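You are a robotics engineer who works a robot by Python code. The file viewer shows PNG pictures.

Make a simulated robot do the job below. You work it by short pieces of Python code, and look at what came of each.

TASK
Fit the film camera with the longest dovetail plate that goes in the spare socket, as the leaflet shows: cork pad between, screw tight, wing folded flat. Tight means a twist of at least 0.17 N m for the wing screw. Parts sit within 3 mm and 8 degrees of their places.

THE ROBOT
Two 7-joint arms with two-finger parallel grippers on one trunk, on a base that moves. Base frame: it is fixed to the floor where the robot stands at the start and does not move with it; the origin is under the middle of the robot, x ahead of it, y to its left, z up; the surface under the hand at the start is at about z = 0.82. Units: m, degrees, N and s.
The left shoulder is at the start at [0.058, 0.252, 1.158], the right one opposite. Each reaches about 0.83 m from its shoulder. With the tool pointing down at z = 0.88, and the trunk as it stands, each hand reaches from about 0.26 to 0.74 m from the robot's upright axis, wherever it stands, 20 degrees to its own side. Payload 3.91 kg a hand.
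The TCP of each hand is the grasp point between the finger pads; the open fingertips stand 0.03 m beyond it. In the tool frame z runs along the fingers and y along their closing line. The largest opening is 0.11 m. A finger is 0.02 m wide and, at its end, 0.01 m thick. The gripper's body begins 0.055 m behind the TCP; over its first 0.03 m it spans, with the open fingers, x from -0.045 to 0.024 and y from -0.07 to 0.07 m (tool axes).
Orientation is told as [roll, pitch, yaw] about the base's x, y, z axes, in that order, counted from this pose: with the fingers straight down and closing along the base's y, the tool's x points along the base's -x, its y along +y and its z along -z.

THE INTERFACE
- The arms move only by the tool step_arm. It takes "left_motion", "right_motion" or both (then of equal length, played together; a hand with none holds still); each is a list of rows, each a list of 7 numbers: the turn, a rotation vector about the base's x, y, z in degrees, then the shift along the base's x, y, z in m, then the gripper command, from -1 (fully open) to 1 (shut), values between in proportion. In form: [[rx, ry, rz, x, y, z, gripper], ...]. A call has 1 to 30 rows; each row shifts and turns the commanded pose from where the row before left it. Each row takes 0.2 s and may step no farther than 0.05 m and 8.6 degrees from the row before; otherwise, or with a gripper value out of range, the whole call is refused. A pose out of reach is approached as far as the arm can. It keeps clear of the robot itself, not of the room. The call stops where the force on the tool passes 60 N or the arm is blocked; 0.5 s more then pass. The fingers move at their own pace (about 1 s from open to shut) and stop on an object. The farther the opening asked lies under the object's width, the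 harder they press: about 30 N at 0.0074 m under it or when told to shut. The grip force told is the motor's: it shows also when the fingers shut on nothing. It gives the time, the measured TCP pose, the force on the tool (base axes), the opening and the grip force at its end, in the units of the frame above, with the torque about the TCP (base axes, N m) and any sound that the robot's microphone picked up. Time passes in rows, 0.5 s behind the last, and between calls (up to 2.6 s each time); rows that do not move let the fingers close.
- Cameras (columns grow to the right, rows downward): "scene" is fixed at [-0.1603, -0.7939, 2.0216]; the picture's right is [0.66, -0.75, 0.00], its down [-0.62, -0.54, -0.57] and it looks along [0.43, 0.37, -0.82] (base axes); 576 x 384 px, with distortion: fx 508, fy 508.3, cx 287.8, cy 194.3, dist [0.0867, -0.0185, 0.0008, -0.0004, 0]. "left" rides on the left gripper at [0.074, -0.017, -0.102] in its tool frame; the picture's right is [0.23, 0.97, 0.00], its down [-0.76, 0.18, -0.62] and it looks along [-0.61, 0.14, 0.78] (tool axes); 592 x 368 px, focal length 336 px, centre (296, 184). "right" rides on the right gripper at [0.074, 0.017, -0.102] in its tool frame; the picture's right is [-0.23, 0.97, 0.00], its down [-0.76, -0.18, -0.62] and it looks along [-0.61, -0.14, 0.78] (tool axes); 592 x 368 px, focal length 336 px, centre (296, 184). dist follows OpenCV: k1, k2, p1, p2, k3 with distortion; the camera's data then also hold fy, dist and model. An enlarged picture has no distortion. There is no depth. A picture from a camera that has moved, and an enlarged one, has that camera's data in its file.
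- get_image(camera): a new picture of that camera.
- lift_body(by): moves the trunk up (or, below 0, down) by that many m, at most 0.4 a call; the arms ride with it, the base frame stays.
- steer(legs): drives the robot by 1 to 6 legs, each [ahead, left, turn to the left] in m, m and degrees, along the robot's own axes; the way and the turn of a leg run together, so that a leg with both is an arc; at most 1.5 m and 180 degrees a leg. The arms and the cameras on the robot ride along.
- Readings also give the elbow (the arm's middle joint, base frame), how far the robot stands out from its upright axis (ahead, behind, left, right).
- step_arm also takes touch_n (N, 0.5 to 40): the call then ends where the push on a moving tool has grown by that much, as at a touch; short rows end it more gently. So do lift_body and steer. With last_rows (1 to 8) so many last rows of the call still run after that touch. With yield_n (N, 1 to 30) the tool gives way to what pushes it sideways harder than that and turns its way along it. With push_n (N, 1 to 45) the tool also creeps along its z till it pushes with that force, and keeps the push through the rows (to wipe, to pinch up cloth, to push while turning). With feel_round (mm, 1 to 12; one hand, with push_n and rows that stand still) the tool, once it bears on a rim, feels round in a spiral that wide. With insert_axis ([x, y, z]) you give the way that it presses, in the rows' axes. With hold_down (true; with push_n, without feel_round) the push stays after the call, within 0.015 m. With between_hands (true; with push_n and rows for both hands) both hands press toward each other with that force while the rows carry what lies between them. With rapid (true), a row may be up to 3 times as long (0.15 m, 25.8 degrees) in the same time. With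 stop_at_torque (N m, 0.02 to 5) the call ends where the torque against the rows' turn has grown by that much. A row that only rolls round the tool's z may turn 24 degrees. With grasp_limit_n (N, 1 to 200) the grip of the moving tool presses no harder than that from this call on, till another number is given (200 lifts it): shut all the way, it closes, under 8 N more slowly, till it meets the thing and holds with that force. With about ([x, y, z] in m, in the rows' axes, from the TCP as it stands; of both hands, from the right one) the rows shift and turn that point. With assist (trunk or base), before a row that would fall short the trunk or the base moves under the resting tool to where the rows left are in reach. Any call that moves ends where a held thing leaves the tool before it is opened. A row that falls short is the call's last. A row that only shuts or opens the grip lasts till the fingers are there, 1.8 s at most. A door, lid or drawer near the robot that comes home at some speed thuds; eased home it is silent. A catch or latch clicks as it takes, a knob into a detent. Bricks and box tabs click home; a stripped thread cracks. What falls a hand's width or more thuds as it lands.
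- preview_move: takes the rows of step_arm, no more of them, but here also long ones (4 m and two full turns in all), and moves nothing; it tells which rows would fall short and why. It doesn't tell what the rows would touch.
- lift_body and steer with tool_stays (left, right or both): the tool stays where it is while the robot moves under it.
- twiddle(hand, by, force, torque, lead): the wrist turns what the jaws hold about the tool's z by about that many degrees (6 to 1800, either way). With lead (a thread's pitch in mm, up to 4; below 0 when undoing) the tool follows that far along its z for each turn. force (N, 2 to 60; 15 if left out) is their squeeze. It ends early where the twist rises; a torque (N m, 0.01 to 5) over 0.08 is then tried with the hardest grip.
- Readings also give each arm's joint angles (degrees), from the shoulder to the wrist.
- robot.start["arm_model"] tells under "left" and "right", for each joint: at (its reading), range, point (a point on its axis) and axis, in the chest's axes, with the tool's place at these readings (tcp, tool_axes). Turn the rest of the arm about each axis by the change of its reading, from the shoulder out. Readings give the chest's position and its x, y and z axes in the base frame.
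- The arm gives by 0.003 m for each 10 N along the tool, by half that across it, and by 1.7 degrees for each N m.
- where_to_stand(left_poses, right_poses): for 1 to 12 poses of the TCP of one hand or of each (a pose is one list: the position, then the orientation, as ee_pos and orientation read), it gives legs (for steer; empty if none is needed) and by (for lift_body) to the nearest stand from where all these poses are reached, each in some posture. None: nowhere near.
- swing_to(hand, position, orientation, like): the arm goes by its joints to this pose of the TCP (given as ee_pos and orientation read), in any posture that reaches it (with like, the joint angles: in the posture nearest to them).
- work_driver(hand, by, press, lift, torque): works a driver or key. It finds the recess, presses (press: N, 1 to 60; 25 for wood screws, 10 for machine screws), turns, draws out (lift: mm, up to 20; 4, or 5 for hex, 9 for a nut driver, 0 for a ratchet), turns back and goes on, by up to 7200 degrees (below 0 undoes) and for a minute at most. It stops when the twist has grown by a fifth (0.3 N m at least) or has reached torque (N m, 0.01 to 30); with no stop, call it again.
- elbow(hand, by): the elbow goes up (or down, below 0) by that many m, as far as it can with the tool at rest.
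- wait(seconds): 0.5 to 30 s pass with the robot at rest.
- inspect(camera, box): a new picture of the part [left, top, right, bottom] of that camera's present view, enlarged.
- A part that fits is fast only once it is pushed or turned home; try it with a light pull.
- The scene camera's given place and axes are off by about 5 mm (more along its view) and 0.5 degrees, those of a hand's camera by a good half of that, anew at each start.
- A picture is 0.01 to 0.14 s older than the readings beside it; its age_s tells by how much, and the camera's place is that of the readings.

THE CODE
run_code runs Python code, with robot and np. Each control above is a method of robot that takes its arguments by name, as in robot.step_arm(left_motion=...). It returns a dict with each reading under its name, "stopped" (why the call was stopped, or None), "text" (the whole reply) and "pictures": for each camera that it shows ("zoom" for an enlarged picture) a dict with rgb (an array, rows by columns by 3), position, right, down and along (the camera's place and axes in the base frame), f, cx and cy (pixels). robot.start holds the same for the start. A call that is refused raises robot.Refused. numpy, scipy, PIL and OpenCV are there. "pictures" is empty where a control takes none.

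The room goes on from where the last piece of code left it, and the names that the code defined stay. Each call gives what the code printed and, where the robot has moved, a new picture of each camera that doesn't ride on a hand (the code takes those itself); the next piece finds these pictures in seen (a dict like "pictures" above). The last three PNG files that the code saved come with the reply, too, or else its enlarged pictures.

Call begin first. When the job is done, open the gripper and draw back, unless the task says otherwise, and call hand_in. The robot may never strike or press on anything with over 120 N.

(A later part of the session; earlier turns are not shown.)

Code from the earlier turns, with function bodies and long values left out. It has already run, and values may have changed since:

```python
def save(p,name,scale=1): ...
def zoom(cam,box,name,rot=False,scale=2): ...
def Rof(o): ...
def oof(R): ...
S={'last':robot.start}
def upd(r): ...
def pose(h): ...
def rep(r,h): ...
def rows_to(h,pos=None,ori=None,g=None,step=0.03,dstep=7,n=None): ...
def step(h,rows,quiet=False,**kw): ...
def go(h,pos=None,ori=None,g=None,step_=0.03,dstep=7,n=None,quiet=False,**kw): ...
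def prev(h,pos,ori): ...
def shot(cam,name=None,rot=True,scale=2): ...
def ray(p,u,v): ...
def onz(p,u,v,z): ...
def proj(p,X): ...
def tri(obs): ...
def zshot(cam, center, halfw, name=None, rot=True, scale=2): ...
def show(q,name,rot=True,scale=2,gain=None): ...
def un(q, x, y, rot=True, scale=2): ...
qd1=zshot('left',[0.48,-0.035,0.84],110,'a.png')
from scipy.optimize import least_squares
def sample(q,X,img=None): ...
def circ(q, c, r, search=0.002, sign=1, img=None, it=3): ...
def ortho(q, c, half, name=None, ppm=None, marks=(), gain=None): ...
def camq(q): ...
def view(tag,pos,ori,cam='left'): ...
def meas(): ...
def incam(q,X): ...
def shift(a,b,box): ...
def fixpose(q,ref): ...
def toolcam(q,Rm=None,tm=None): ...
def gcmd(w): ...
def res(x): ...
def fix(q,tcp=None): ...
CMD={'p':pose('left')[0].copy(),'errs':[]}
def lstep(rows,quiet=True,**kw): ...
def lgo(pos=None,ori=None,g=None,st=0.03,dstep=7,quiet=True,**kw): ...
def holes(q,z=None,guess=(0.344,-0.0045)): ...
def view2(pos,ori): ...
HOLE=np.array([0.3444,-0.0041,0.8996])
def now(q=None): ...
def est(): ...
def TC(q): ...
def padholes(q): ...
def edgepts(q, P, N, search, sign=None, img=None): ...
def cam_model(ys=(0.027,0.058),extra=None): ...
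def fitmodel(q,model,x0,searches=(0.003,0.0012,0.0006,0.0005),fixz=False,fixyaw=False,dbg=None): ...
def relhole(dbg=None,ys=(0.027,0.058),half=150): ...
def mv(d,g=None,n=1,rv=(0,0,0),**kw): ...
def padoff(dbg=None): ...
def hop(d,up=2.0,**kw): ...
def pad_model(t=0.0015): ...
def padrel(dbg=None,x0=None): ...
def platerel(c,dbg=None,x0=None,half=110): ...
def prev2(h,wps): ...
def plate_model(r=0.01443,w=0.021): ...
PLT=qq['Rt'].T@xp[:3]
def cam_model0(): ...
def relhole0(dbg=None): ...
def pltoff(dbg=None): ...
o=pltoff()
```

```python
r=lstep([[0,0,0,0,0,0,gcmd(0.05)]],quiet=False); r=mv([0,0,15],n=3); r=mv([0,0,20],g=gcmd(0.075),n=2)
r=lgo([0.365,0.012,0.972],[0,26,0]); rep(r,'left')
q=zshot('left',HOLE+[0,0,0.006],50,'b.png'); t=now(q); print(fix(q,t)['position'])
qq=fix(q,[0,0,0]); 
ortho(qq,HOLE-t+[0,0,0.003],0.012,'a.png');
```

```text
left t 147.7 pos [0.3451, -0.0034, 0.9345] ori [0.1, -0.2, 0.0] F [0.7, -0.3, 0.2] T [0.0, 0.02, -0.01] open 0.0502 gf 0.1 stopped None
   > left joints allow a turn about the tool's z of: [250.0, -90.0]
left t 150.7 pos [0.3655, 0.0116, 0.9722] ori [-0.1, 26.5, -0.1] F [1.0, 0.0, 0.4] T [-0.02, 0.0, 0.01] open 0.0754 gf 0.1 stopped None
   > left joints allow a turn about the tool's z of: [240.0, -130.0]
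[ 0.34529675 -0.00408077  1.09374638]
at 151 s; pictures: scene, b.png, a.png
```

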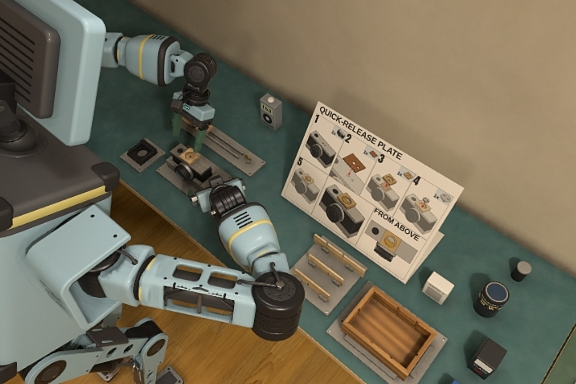

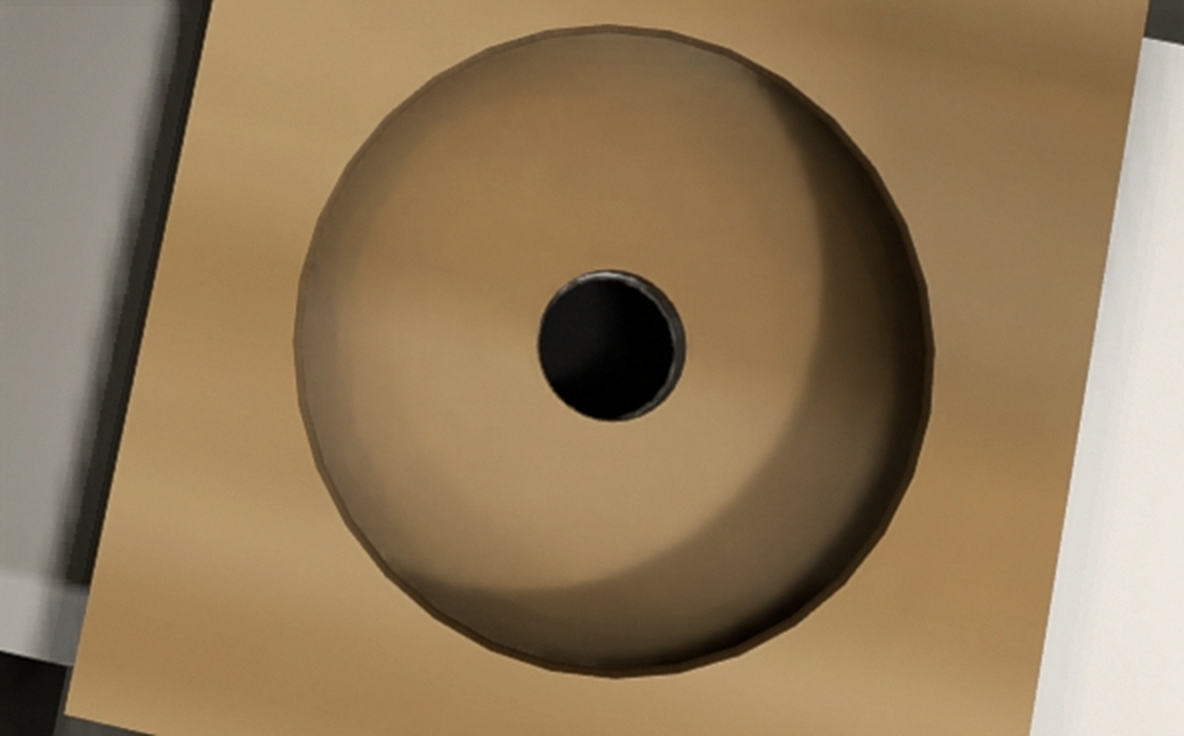

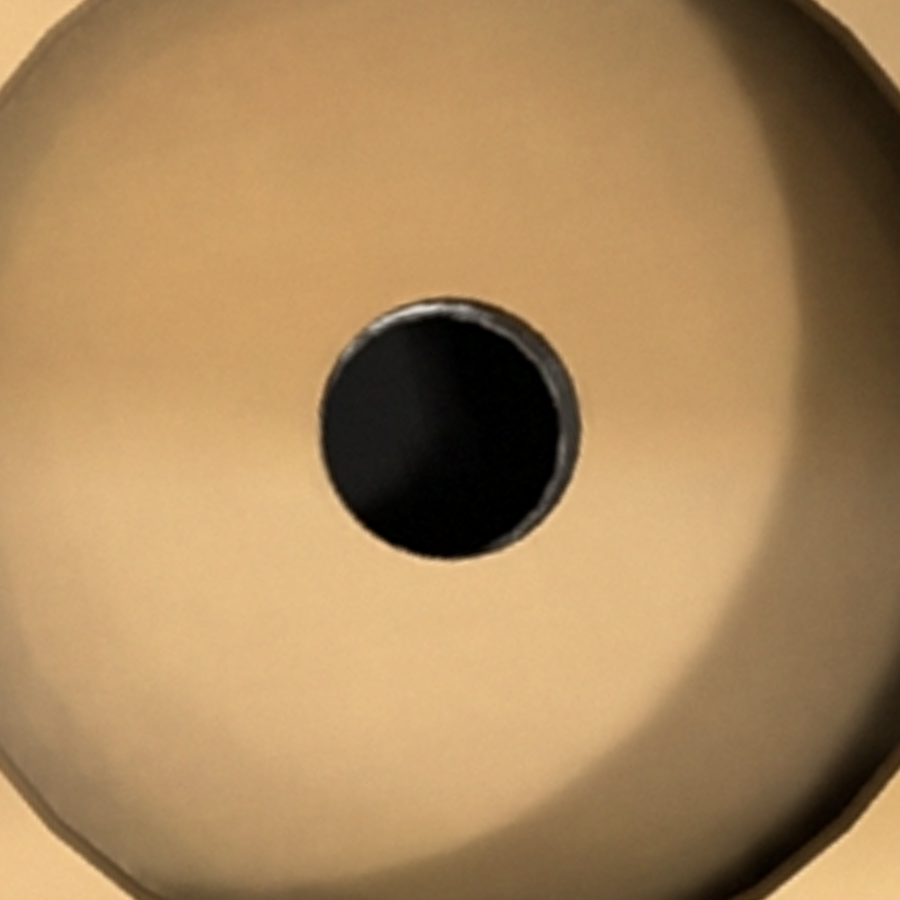

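```python
qsr=zshot('right',[0.481,-0.088,0.848],50,'a.png')
r=lgo([0.41,-0.02,0.99],[0,0,-30],g=gcmd(0.05))
r=lgo([0.481,-0.06,0.96],[0,0,-90]); rep(r,'left')
r=lgo([0.481,-0.088,0.91],[0,0,-90]); rep(r,'left')
q=zshot('left',[0.481,-0.088,0.848],50,'b.png'); qsl=fix(q,now(q))
```

```text
left t 154.9 pos [0.4812, -0.0591, 0.9601] ori [-0.5, 0.1, -90.1] F [0.4, -0.5, 0.1] T [-0.01, 0.02, -0.03] open 0.0499 gf 0.1 stopped None
   > left joints allow a turn about the tool's z of: [130.0, -210.0]
left t 155.8 pos [0.4803, -0.0822, 0.9185] ori [0.5, -0.2, -89.9] F [0.5, -0.1, 0.3] T [0.0, -0.01, 0.04] open 0.0499 gf 0.1 stopped None
   > left hand out of reach, approached as far as the arm can: row 2 (row 2: the arm would meet the robot's body; short by 0.01 m and 0.0 degrees)
   > left joints allow a turn about the tool's z of: [130.0, -130.0]
left t 155.8 pos [0.4803, -0.0822, 0.9185] ori [0.5, -0.2, -89.9] F [0.5, -0.1, 0.3] T [0.0, -0.01, 0.04] open 0.0499 gf 0.1 stopped None
   > left hand out of reach, approached as far as the arm can: row 2 (row 2: the arm would meet the robot's body; short by 0.01 m and 0.0 degrees)
   > left joints allow a turn about the tool's z of: [130.0, -130.0]
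at 156 s; pictures: scene, a.png, b.png
```

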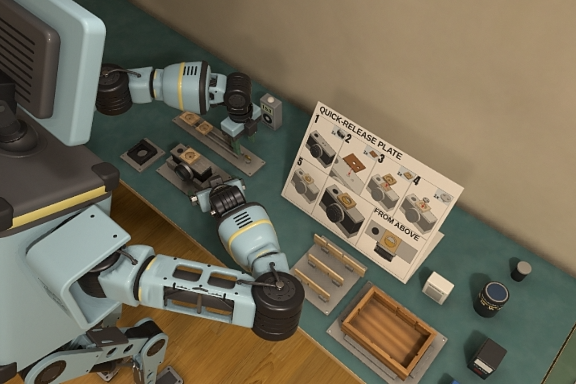

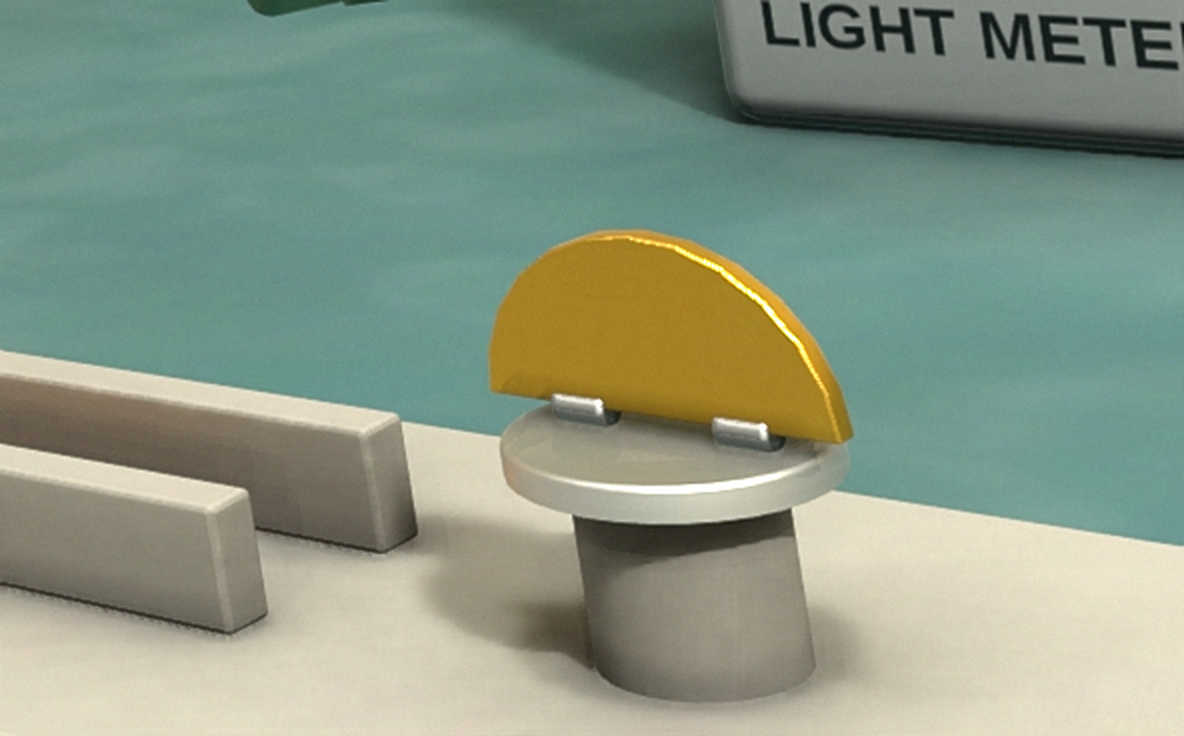

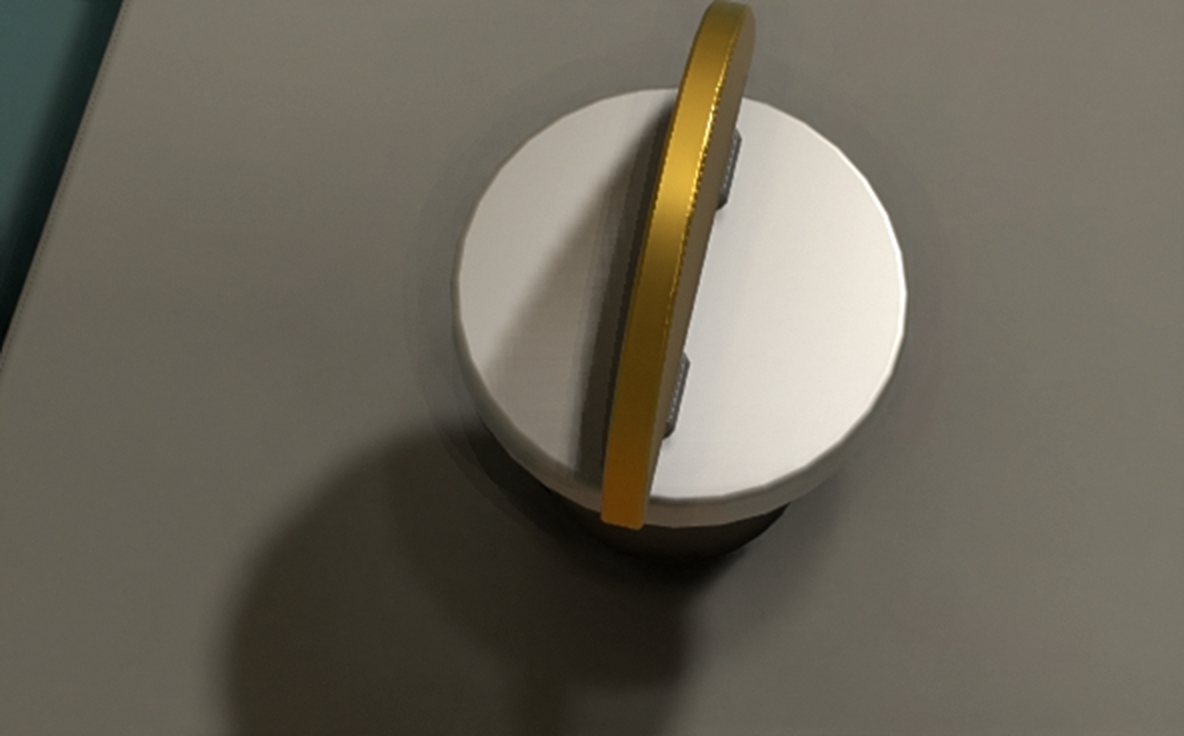

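```python
print(S['last']['left_joint angles'],S['last']['left_elbow'])
r=mv([0,15,25],n=2)
r=upd(robot.steer(legs=[[0.01,-0.06,0]],tool_stays='both')); print(r['text'])
CMD['p']=np.array(r['left_ee_pos']); CMD['errs']=[]
prev2('left',[([0.481,-0.089,0.92],[0,0,-90]),([0.481,-0.089,0.875],[0,0,-90])])
```

```text
[110.7, -16.2, -95.2, 33.1, 91.3, -84.3, -40.5] [0.2589, 0.1307, 1.1349]
time: 158.8
left_ee_pos: [0.4819, -0.0676, 0.943]
left_orientation: [0.5, -0.2, -89.9]
left_force: [0.8, 0.6, 0.6]
left_ft_torque: [-0.01, 0.0, 0.0]
left_opening: 0.0499
left_grasp_force: 0.1
left_joint angles: [115.2, 2.3, -97.0, 60.3, 93.9, -84.0, -32.2]
left_elbow: [0.292, 0.176, 1.1602]
right_ee_pos: [0.2999, -0.1498, 0.9344]
right_orientation: [0.0, -50.0, 65.1]
right_force: [-0.8, 0.2, -0.6]
right_ft_torque: [-0.03, 0.02, 0.01]
right_opening: 0.11
right_grasp_force: 0.2
right_joint angles: [104.1, 56.7, -101.1, 135.0, -129.7, 33.3, -151.8]
right_elbow: [0.1604, -0.5752, 1.1188]
trunk travel left (down, up): [-0.422, 0.092]
robot x, y, heading: [-0.0996, -0.0576, 0.0]
stands out: [0.637, 0.281, 0.312, 0.582]
chest position: [-0.0604, -0.0592, 1.1678]
chest axes: [[0.9104, 0.0001, -0.4136], [-0.0001, 1.0, 0.0002], [0.4136, -0.0001, 0.9104]]
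3 every row is in reach
at 159 s; pictures: scene
```

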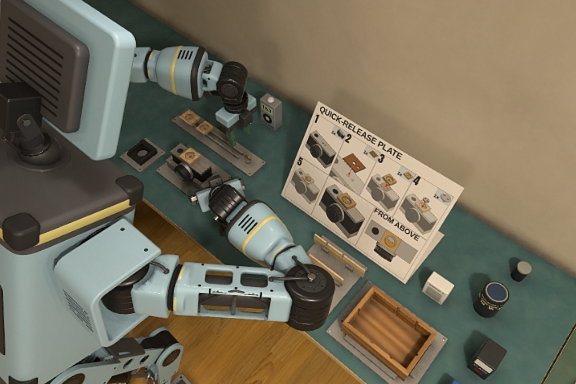

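```python
qd1f=fix(qd1)
for z in (0.838,0.840,0.842,0.844):
    a=circ(qsl,onz(*un(qsl,682,292),z),0.0108,search=0.0012,sign=-1); b=circ(qd1f,onz(*un(qd1f,1018,448),z),0.0108,search=0.0012,sign=-1)
    print(z,(a[0]*1e3).round(1),round(a[1]*1e3,2),round(a[2]*1e3,2),(b[0]*1e3).round(1),round(b[1]*1e3,2),round(b[2]*1e3,2))
def onx(p,u,v,x):
    o,d=ray(p,u,v); return o+d*(x-o[0])/d[0]
for nm,uv in dict(wl=(490,391),wr=(843,442),top=(632,233),top2=(655,236),headc=(675,447),headfront_top=(680,487),headfront_bot=(683,522),base=(705,668)).items():
    print(nm,(onx(*un(qsr,*uv),0.4805)*1e3).round(1))
for nm,uv in dict(wl=(928,411),wr=(1120,447),top=(1028,369),headc=(1018,448)).items():
    print(nm,(onx(*un(qd1f,*uv),0.4805)*1e3).round(1))
```

```text
0.838 [479.  -97.3 838. ] 11.02 0.02 [482.3 -94.1 838. ] 10.9 0.14
0.84 [478.9 -96.4 840. ] 10.9 0.02 [480.9 -93.7 840. ] 10.82 0.14
0.842 [478.7 -95.4 842. ] 10.78 0.02 [479.7 -93.2 842. ] 10.75 0.16
0.844 [478.5 -94.4 844. ] 10.65 0.02 [478.4 -92.8 844. ] 10.66 0.16
wl [480.5 -79.6 845.1]
wr [ 480.5 -105.8  845.2]
top [480.5 -92.8 858.2]
top2 [480.5 -94.5 858.2]
headc [480.5 -93.5 843. ]
headfront_top [480.5 -93.4 840.2]
headfront_bot [480.5 -93.2 837.6]
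base [480.5 -93.1 827.1]
wl [480.5 -80.9 843.8]
wr [ 480.5 -107.   844.2]
top [480.5 -91.  858.2]
headc [480.5 -94.5 839. ]
at 159 s; pictures: none, as the robot has not moved
```

```python
r=lgo([0.479,-0.094,0.92],[0,0,-90],g=gcmd(0.028))
r=lgo([0.479,-0.094,0.892],[0,0,-90],st=0.01); rep(r,'left')
def headrel(c,name=None,z=None):
    q=zshot('left',c,60,name); t=now(q); qq=fix(q,[0,0,0])
    x0=np.array(c)-t
    a=circ(qq,x0,0.01075,search=0.002,sign=-1,it=4)
    # rescale the depth to the known radius
    cam=np.array(qq['position']); X=cam+(a[0]-cam)*0.01075/a[1]
    print('head',(a[0]*1e3).round(2),round(a[1]*1e3,3),round(a[2]*1e3,3),'by radius',(X*1e3).round(2),t.round(4)); return a,X,qq
a,X,qq=headrel([0.479,-0.094,0.8425],'a.png')
qsr=zshot('right',[0.479,-0.094,0.852],50,'b.png')
```

```text
left t 160.7 pos [0.478, -0.0932, 0.8899] ori [0.1, -0.2, -90.1] F [0.0, -0.2, -0.3] T [0.0, -0.02, 0.01] open 0.0278 gf 0.0 stopped None
   > left joints allow a turn about the tool's z of: [130.0, -200.0]
head [  0.4   -0.31 -47.52] 11.282 0.178 by radius [ -0.38   3.17 -40.56] [ 0.4782 -0.094   0.89  ]
at 161 s; pictures: scene, a.png, b.png
```

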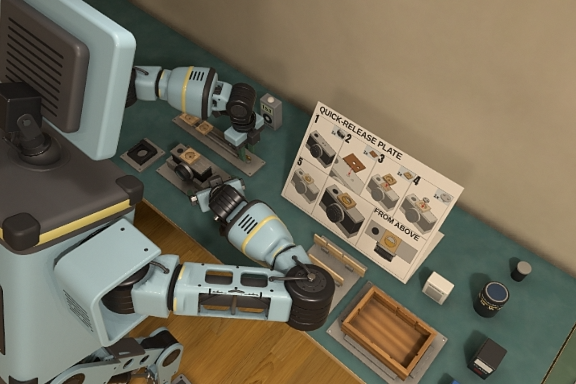

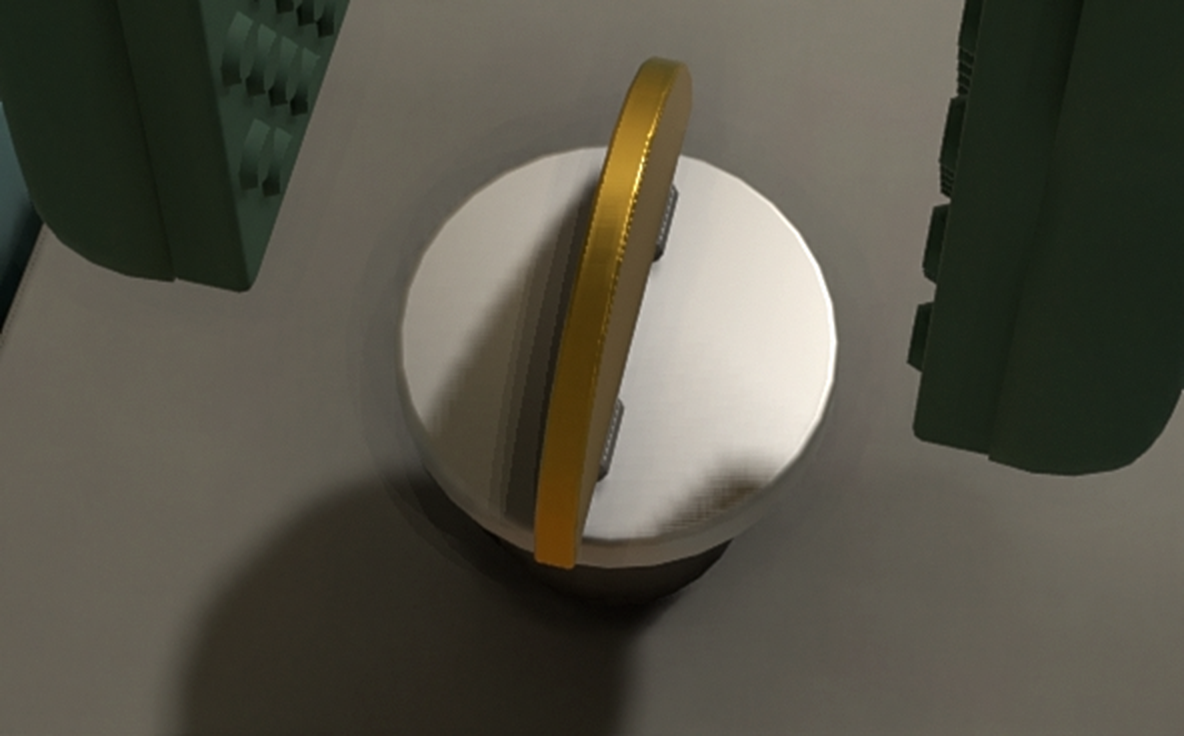

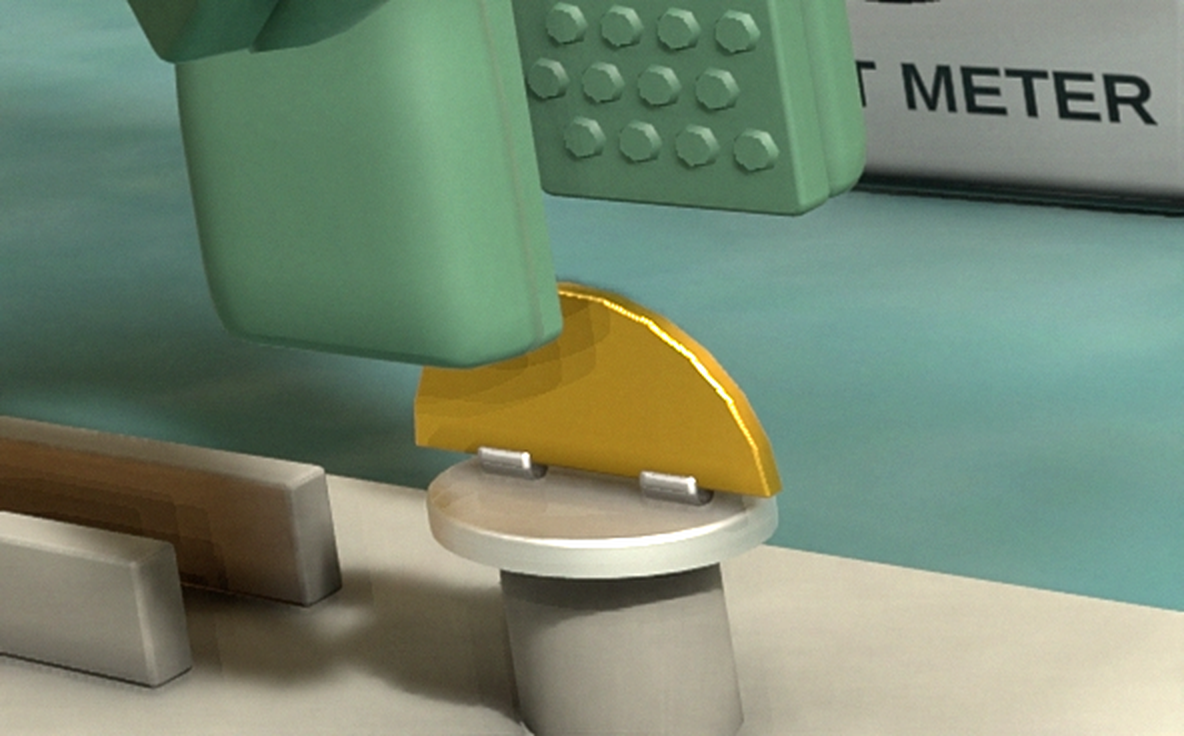

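```python
def regright(qr,Rt,obs):
    # obs: list of (tool point, displayed px); returns right picture with its place relative to the left TCP
    p0=np.array(qr['position'])-now()
    def rs(d):
        q_={**qr,'position':p0+d}
        return np.r_[np.concatenate([proj(q_,Rt@np.array(X))-np.array(un(qr,*uv)[1:]) for X,uv in obs]),d/0.003]
    s_=least_squares(rs,np.zeros(3),x_scale=1e-3); print('reg',(s_.x*1e3).round(2),s_.fun.round(1))
    return {**qr,'position':p0+s_.x}
hw=0.0139+0.0008
qrr=regright(qsr,qq['Rt'],[([0.00974,hw,0.03],(545,194)),([-0.00974,hw,0.03],(802,215))])
X1,e=tri([un(qq,574,569),un(qrr,415,445)]); print('wing +y corner',(X1*1e3).round(2),e)
X2=onx(*un(qrr,768,497),X1[0]); print('wing -y corner',(X2*1e3).round(2),'mid',((X1+X2)/2*1e3).round(2))
X3,e=tri([un(qq,619,344),un(qrr,603,500)]); print('head',(X3*1e3).round(2),e)
print('top',(onx(*un(qrr,565,292),X1[0])*1e3).round(2))
print([ (onz(*un(qq,*uv),X3[2])*1e3).round(2) for uv in [(402,335),(836,350),(615,147),(622,541)]])
print('wing faces',[(onz(*un(qq,*uv),X1[2])*1e3).round(2) for uv in [(535,564),(574,569)]])
```

```text
reg [-2.98 -2.59  0.96] [ 1.1  0.4 -1.  -0.3 -1.  -0.9  0.3]
wing +y corner [ -0.55  12.53 -44.78] [8.423771705109611e-05, 8.423771705110286e-05]
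wing -y corner [ -0.55 -13.43 -44.73] mid [ -0.55  -0.45 -44.75]
head [  0.47  -0.6  -47.28] [0.00014634324506247647, 0.00014634324506247165]
top [ -0.55  -1.04 -32.02]
[array([ 10.93,   1.53, -47.28]), array([-10.11,  -2.64, -47.28]), array([  3.13, -11.31, -47.28]), array([ -2.11,   9.52, -47.28])]
wing faces [array([  1.32,  12.64, -44.78]), array([ -0.5 ,  12.46, -44.78])]
at 161 s; pictures: none, as the robot has not moved
```

```python
r=mv([0.3,-0.4,-11],n=4,touch_n=4); rep(r,'left')
q=zshot('left',[0.479,-0.094,0.845],60,'a.png'); qq=fix(q,[0,0,0])
qsr=zshot('right',[0.479,-0.094,0.85],50,'b.png')
```

```text
left t 162.0 pos [0.4796, -0.0949, 0.8795] ori [0.1, -0.2, -90.1] F [-0.1, -0.3, 0.3] T [0.0, 0.03, -0.01] open 0.0278 gf 0.0 stopped None
   > left joints allow a turn about the tool's z of: [130.0, -200.0]
at 162 s; pictures: scene, a.png, b.png
```

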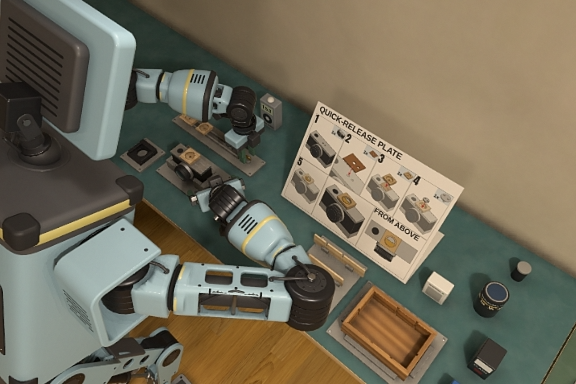

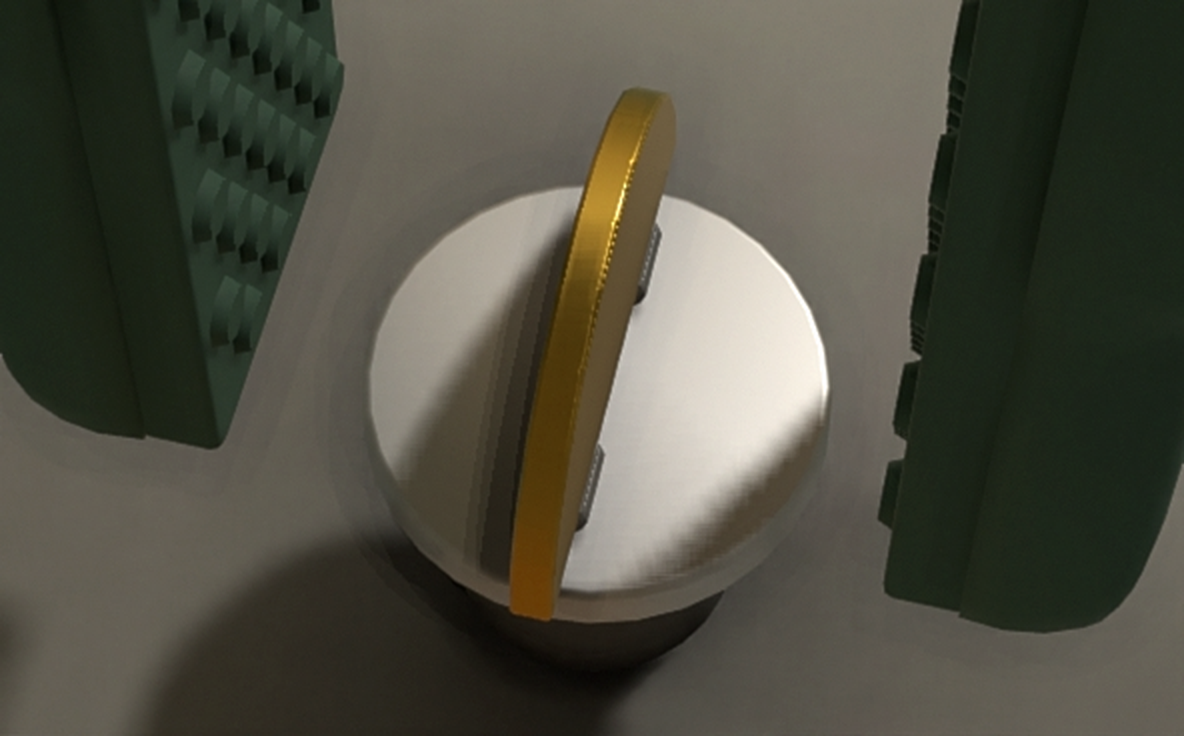

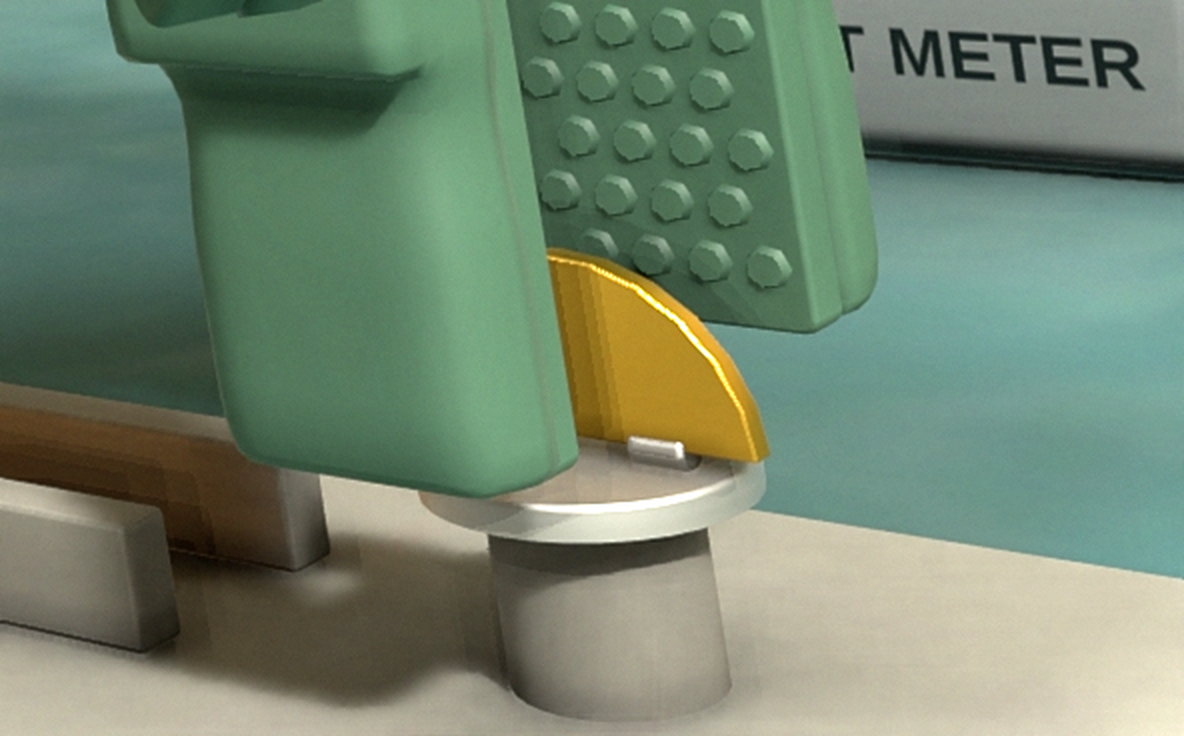

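```python
qrr=regright(qsr,qq['Rt'],[([-0.00974,hw,0.03],(813,334)),([-0.00974,-hw,0.03],(579,465))])
# the wing's +y corner seen on the left, its -y corner (26 mm away) on the right
def rs(X): return np.r_[proj(qq,X+[-0.0009,0.013,0])-np.array(un(qq,551,620)[1:]),proj(qq,X+[0.0009,0.013,0])-np.array(un(qq,510,613)[1:]),proj(qrr,X+[-0.0009,-0.013,0])-np.array(un(qrr,757,462)[1:])]
s2=least_squares(rs,[0,0,-0.034],x_scale=1e-3); print((s2.x*1e3).round(2),s2.fun.round(1))
```

```text
reg [-0.01 -3.62  1.14] [-0.9 -0.3  0.8  0.3 -0.  -1.2  0.4]
[  0.15  -0.59 -33.64] [ 0.4 -0.2 -0.2  0.7  0.7 -0.4]
at 162 s; pictures: none, as the robot has not moved
```

```python
r=lstep([[0,0,0,0,0,0,gcmd(0.008)]]); r=lstep([[0,0,0,0,0,0,1]],grasp_limit_n=20); r=lstep([[0,0,0,0,0,0,1]]*2,quiet=False)
qsr=zshot('right',[0.479,-0.094,0.85],50,'a.png')
r=mv([0,0,8],n=4,touch_n=6,quiet=False)
if not r['stopped']: r=mv([0,0,14],n=5,quiet=False)
qsr=zshot('right',[0.479,-0.094,0.858],50,'b.png')
```

```text
left t 164.2 pos [0.4793, -0.0941, 0.8799] ori [0.1, -0.2, -90.1] F [-0.2, 0.6, 0.1] T [0.0, -0.01, 0.02] open 0.0009 gf 29.8 stopped None
   > left joints allow a turn about the tool's z of: [130.0, -200.0]
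left t 165.5 pos [0.4789, -0.0934, 0.8877] ori [0.1, -0.2, -90.1] F [-0.1, -0.3, -0.3] T [0.0, 0.01, -0.03] open 0.0009 gf 29.7 stopped None
   > left joints allow a turn about the tool's z of: [130.0, -200.0]
left t 166.8 pos [0.4797, -0.0946, 0.9039] ori [0.1, -0.2, -90.1] F [-0.2, -0.5, -1.1] T [0.0, 0.01, 0.0] open 0.0009 gf 29.9 stopped None
   > left joints allow a turn about the tool's z of: [130.0, -200.0]
at 167 s; pictures: scene, a.png, b.png
```

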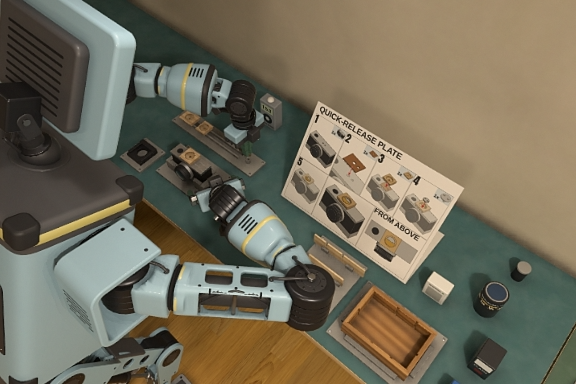

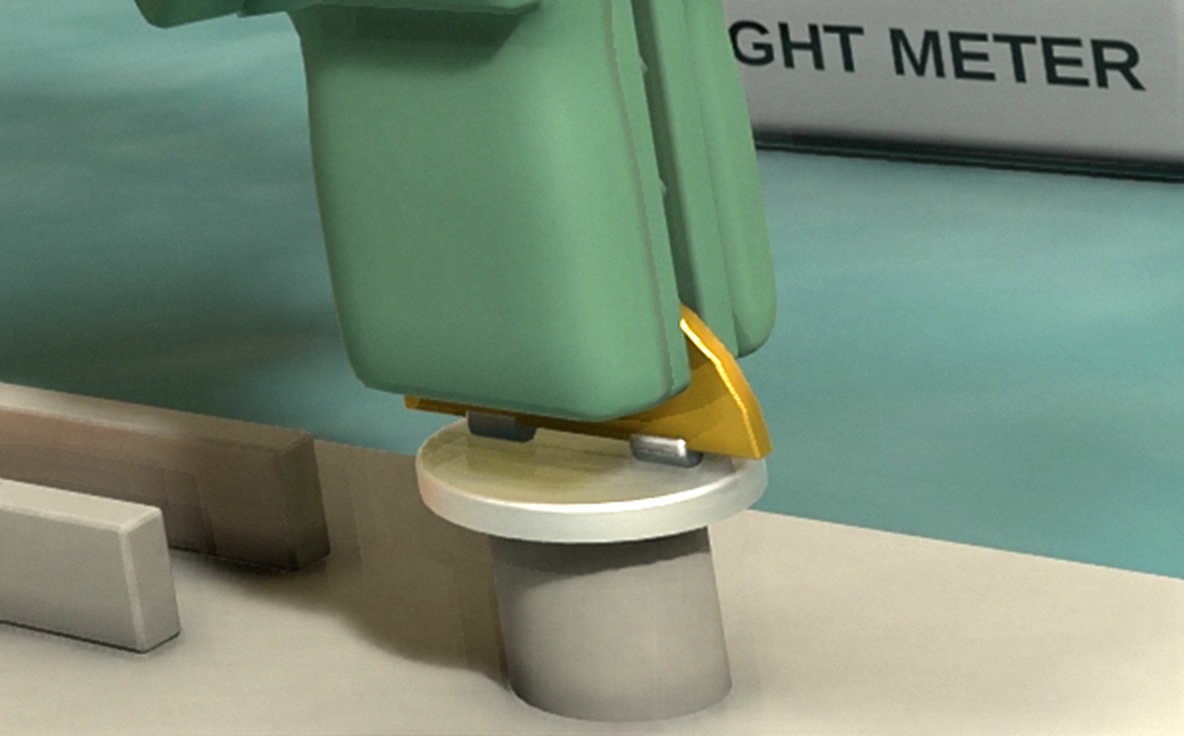

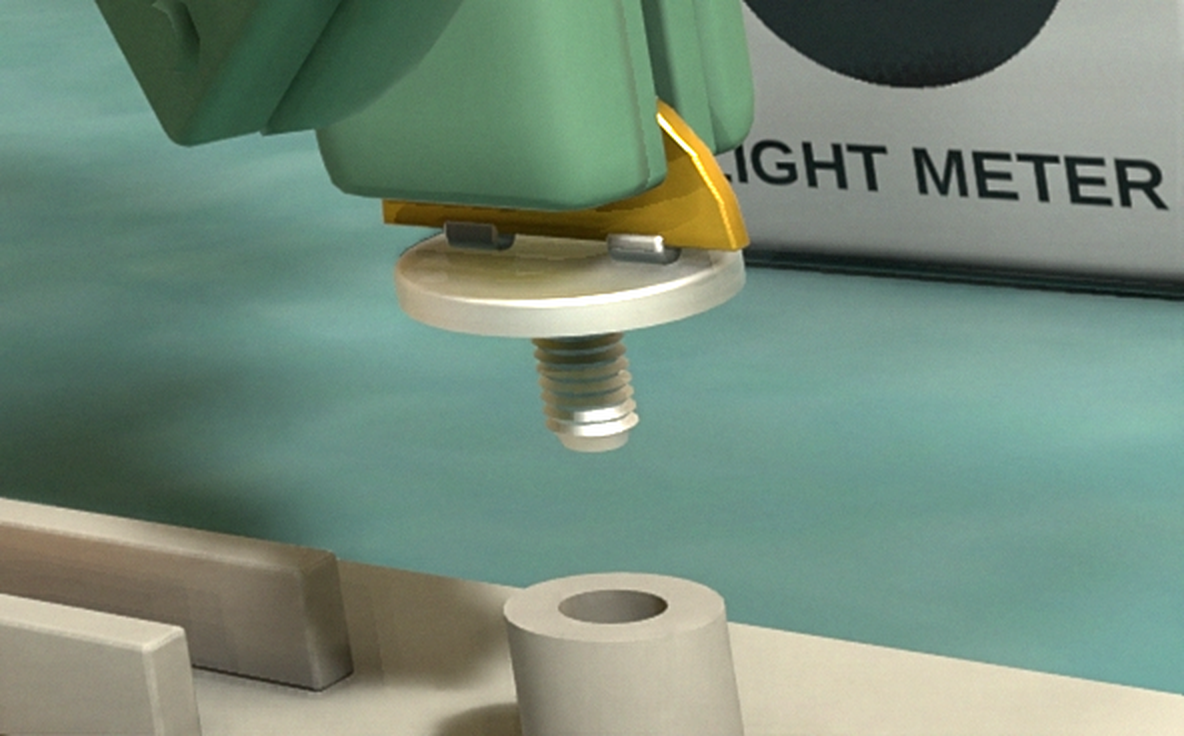

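```python
r=lgo([0.479,-0.094,0.98],[0,0,-90],st=0.02)
r=lgo([0.3444,-0.0036,0.98],[0,0,-90],st=0.025)
r=lgo([0.3444,-0.0036,0.966],[0,0,-90],st=0.006); rep(r,'left')
q=zshot('left',HOLE+[0,0.01,0.015],120,'a.png'); qq=fix(q,[0,0,0])
qsr=zshot('right',HOLE+[0,0,0.02],50,'b.png')
```

```text
left t 170.9 pos [0.3444, -0.0029, 0.966] ori [-0.3, -0.2, -90.0] F [0.2, 0.1, 0.6] T [0.01, -0.03, -0.01] open 0.0009 gf 29.5 stopped None
   > left joints allow a turn about the tool's z of: [160.0, -180.0]
at 171 s; pictures: scene, a.png, b.png
```

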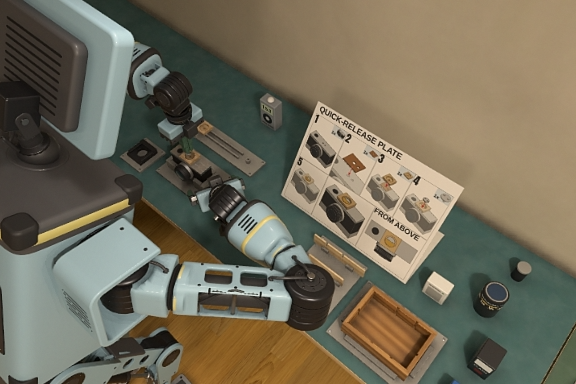

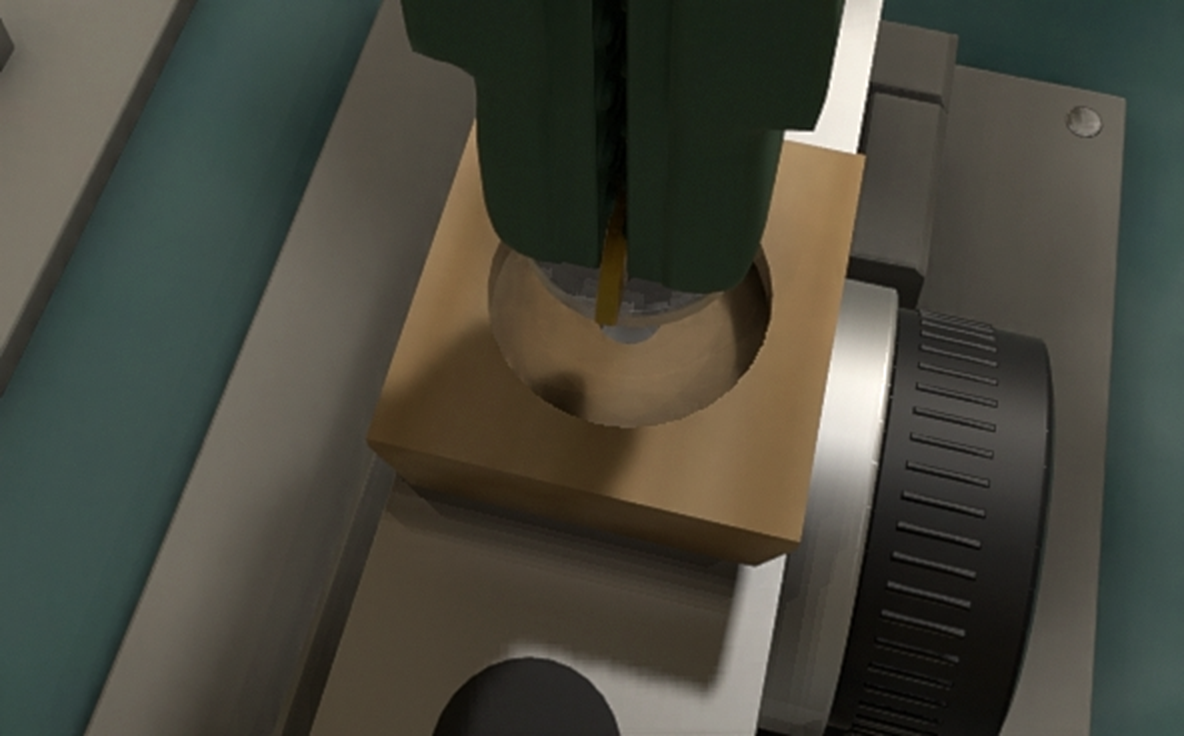

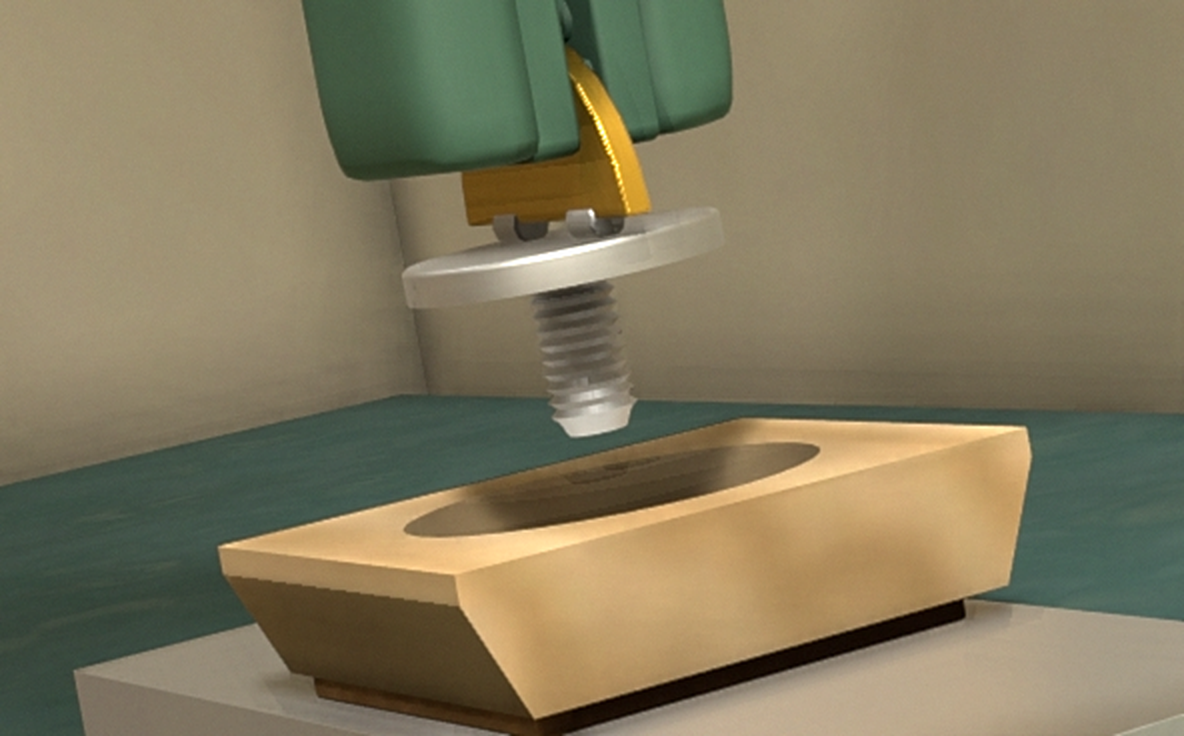

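```python
c=onz(*un(qsr,612,489),0.9117); 
o_,d_=ray(*un(qsr,612,489)); dist=np.linalg.norm((HOLE+[0,0,0.012])-o_); c=o_+d_*dist
hdir=np.array([d_[1],-d_[0],0]); hdir/=np.linalg.norm(hdir); nrm=np.array([d_[0],d_[1],0]); nrm/=np.linalg.norm(nrm); print(hdir)
def onplane(q,uv,c,n):
    o,d=ray(*un(q,*uv)); return o+d*((c-o)@n)/(d@n)
for nm,uv in dict(tip=(599,431),headL=(405,291),headR=(722,228),shankL=(553,416),shankR=(637,403),shL=(533,305),shR=(616,292),wingp=(469,225),wingm=(651,213)).items():
    X=onplane(qsr,uv,c,nrm)-c; print(nm,round(X@hdir*1e3,2),round(X[2]*1e3,2))
print('wing end',[(onz(*un(qq,*uv),0.0 -0.0337)*1e3).round(2) for uv in [(595,322),(615,326)]])
x,e,n,nt,q3,t=relhole('a.png',ys=(0.03,0.058),half=170); print((x*1e3).round(2),e,n,nt,t)
```

```text
[ 0.91376542 -0.40624225  0.        ]
tip -0.16 4.09
headL -11.31 15.99
headR 10.55 16.28
shankL -3.04 5.7
shankR 2.71 5.5
shL -3.03 13.45
shR 2.66 13.28
wingp -6.3 19.63
wingm 5.96 18.18
wing end [array([  0.73,  12.76, -33.7 ]), array([ -1.04,  12.71, -33.7 ])]
[  0.36  -0.44 -65.65   1.17] 0.07429988730352882 53 80 [ 0.34398618 -0.00366005  0.96501777]
at 171 s; pictures: a.png
```

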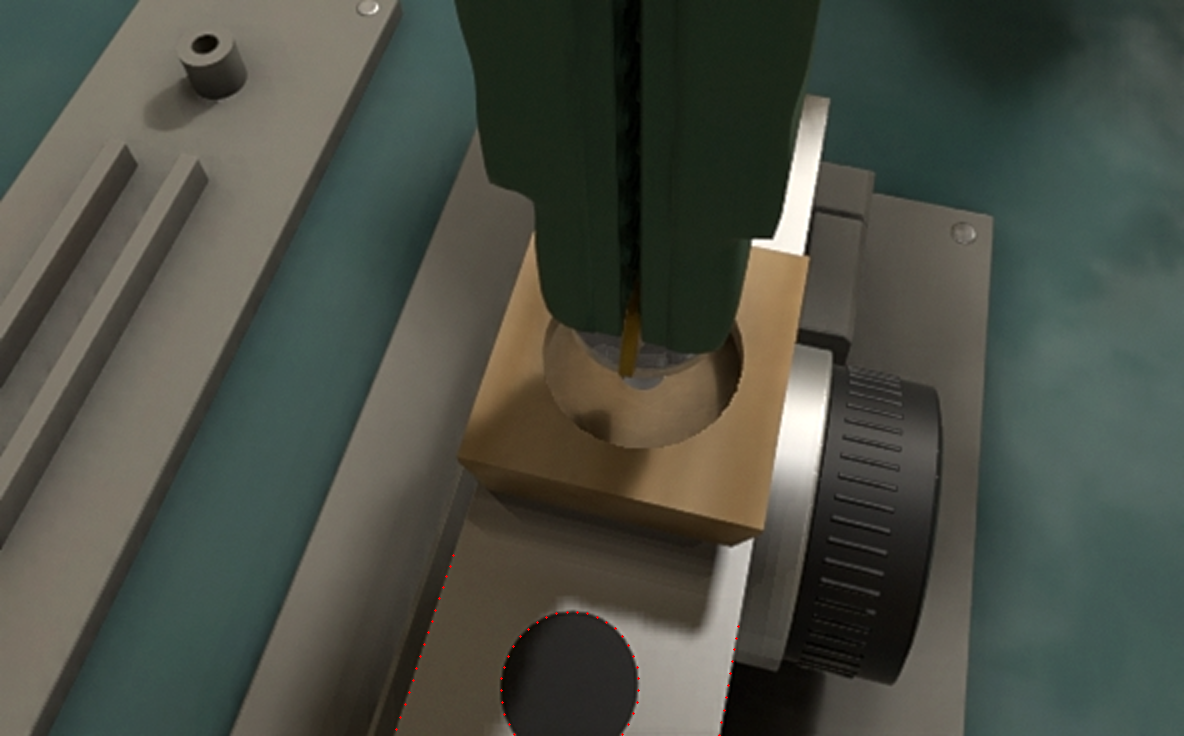

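```python
def plate_model90(r=0.01443,w=0.021):
    P=[];N=[]
    for th in np.linspace(np.radians(-15),np.radians(195),30):
        n=np.array([np.cos(th),np.sin(th),0]); P.append(n*r); N.append(n)
    for u in np.linspace(-0.018,0.018,12): P+=[[u,w,0]]; N+=[[0,1,0]]
    for u in np.linspace(-0.012,0.018,12): P+=[[w,u,0],[-w,u,0]]; N+=[[1,0,0],[-1,0,0]]
    return np.array(P),np.array(N,float),None
PTOP=HOLE+[0,0,0.0121]
def prel(dbg=None):
    q=zshot('left',PTOP,100); t=now(q); qq=fix(q,[0,0,0])
    x,e,n,nt=fitmodel(qq,plate_model90(),[*(PTOP-t),0],dbg=dbg,searches=(0.002,0.001,0.0006,0.0005)); print('plate',(x[:3]*1e3).round(2),np.degrees(x[3]).round(2),round(e,2),n,nt,S['last']['left_force'],S['last']['left_ft_torque'],S['last']['left_orientation'],t.round(4)); return x*1e3
x=prel('a.png')
r=mv([0.3,-0.2,-7],n=3,touch_n=3); x=prel()
qsr=zshot('right',HOLE+[0,0,0.02],50,'b.png')
```

```text
plate [  0.61  -0.65 -53.73] 0.01 0.11 64 66 [0.2, 0.1, 0.6] [0.01, -0.03, -0.01] [-0.3, -0.2, -90.0] [ 0.344  -0.0037  0.965 ]
plate [ -0.07  -0.15 -47.42] 0.01 0.11 61 66 [0.4, 0.3, -0.1] [0.0, 0.0, 0.0] [-0.2, -0.2, -90.0] [ 0.3447 -0.0046  0.9583]
at 172 s; pictures: scene, a.png, b.png
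```

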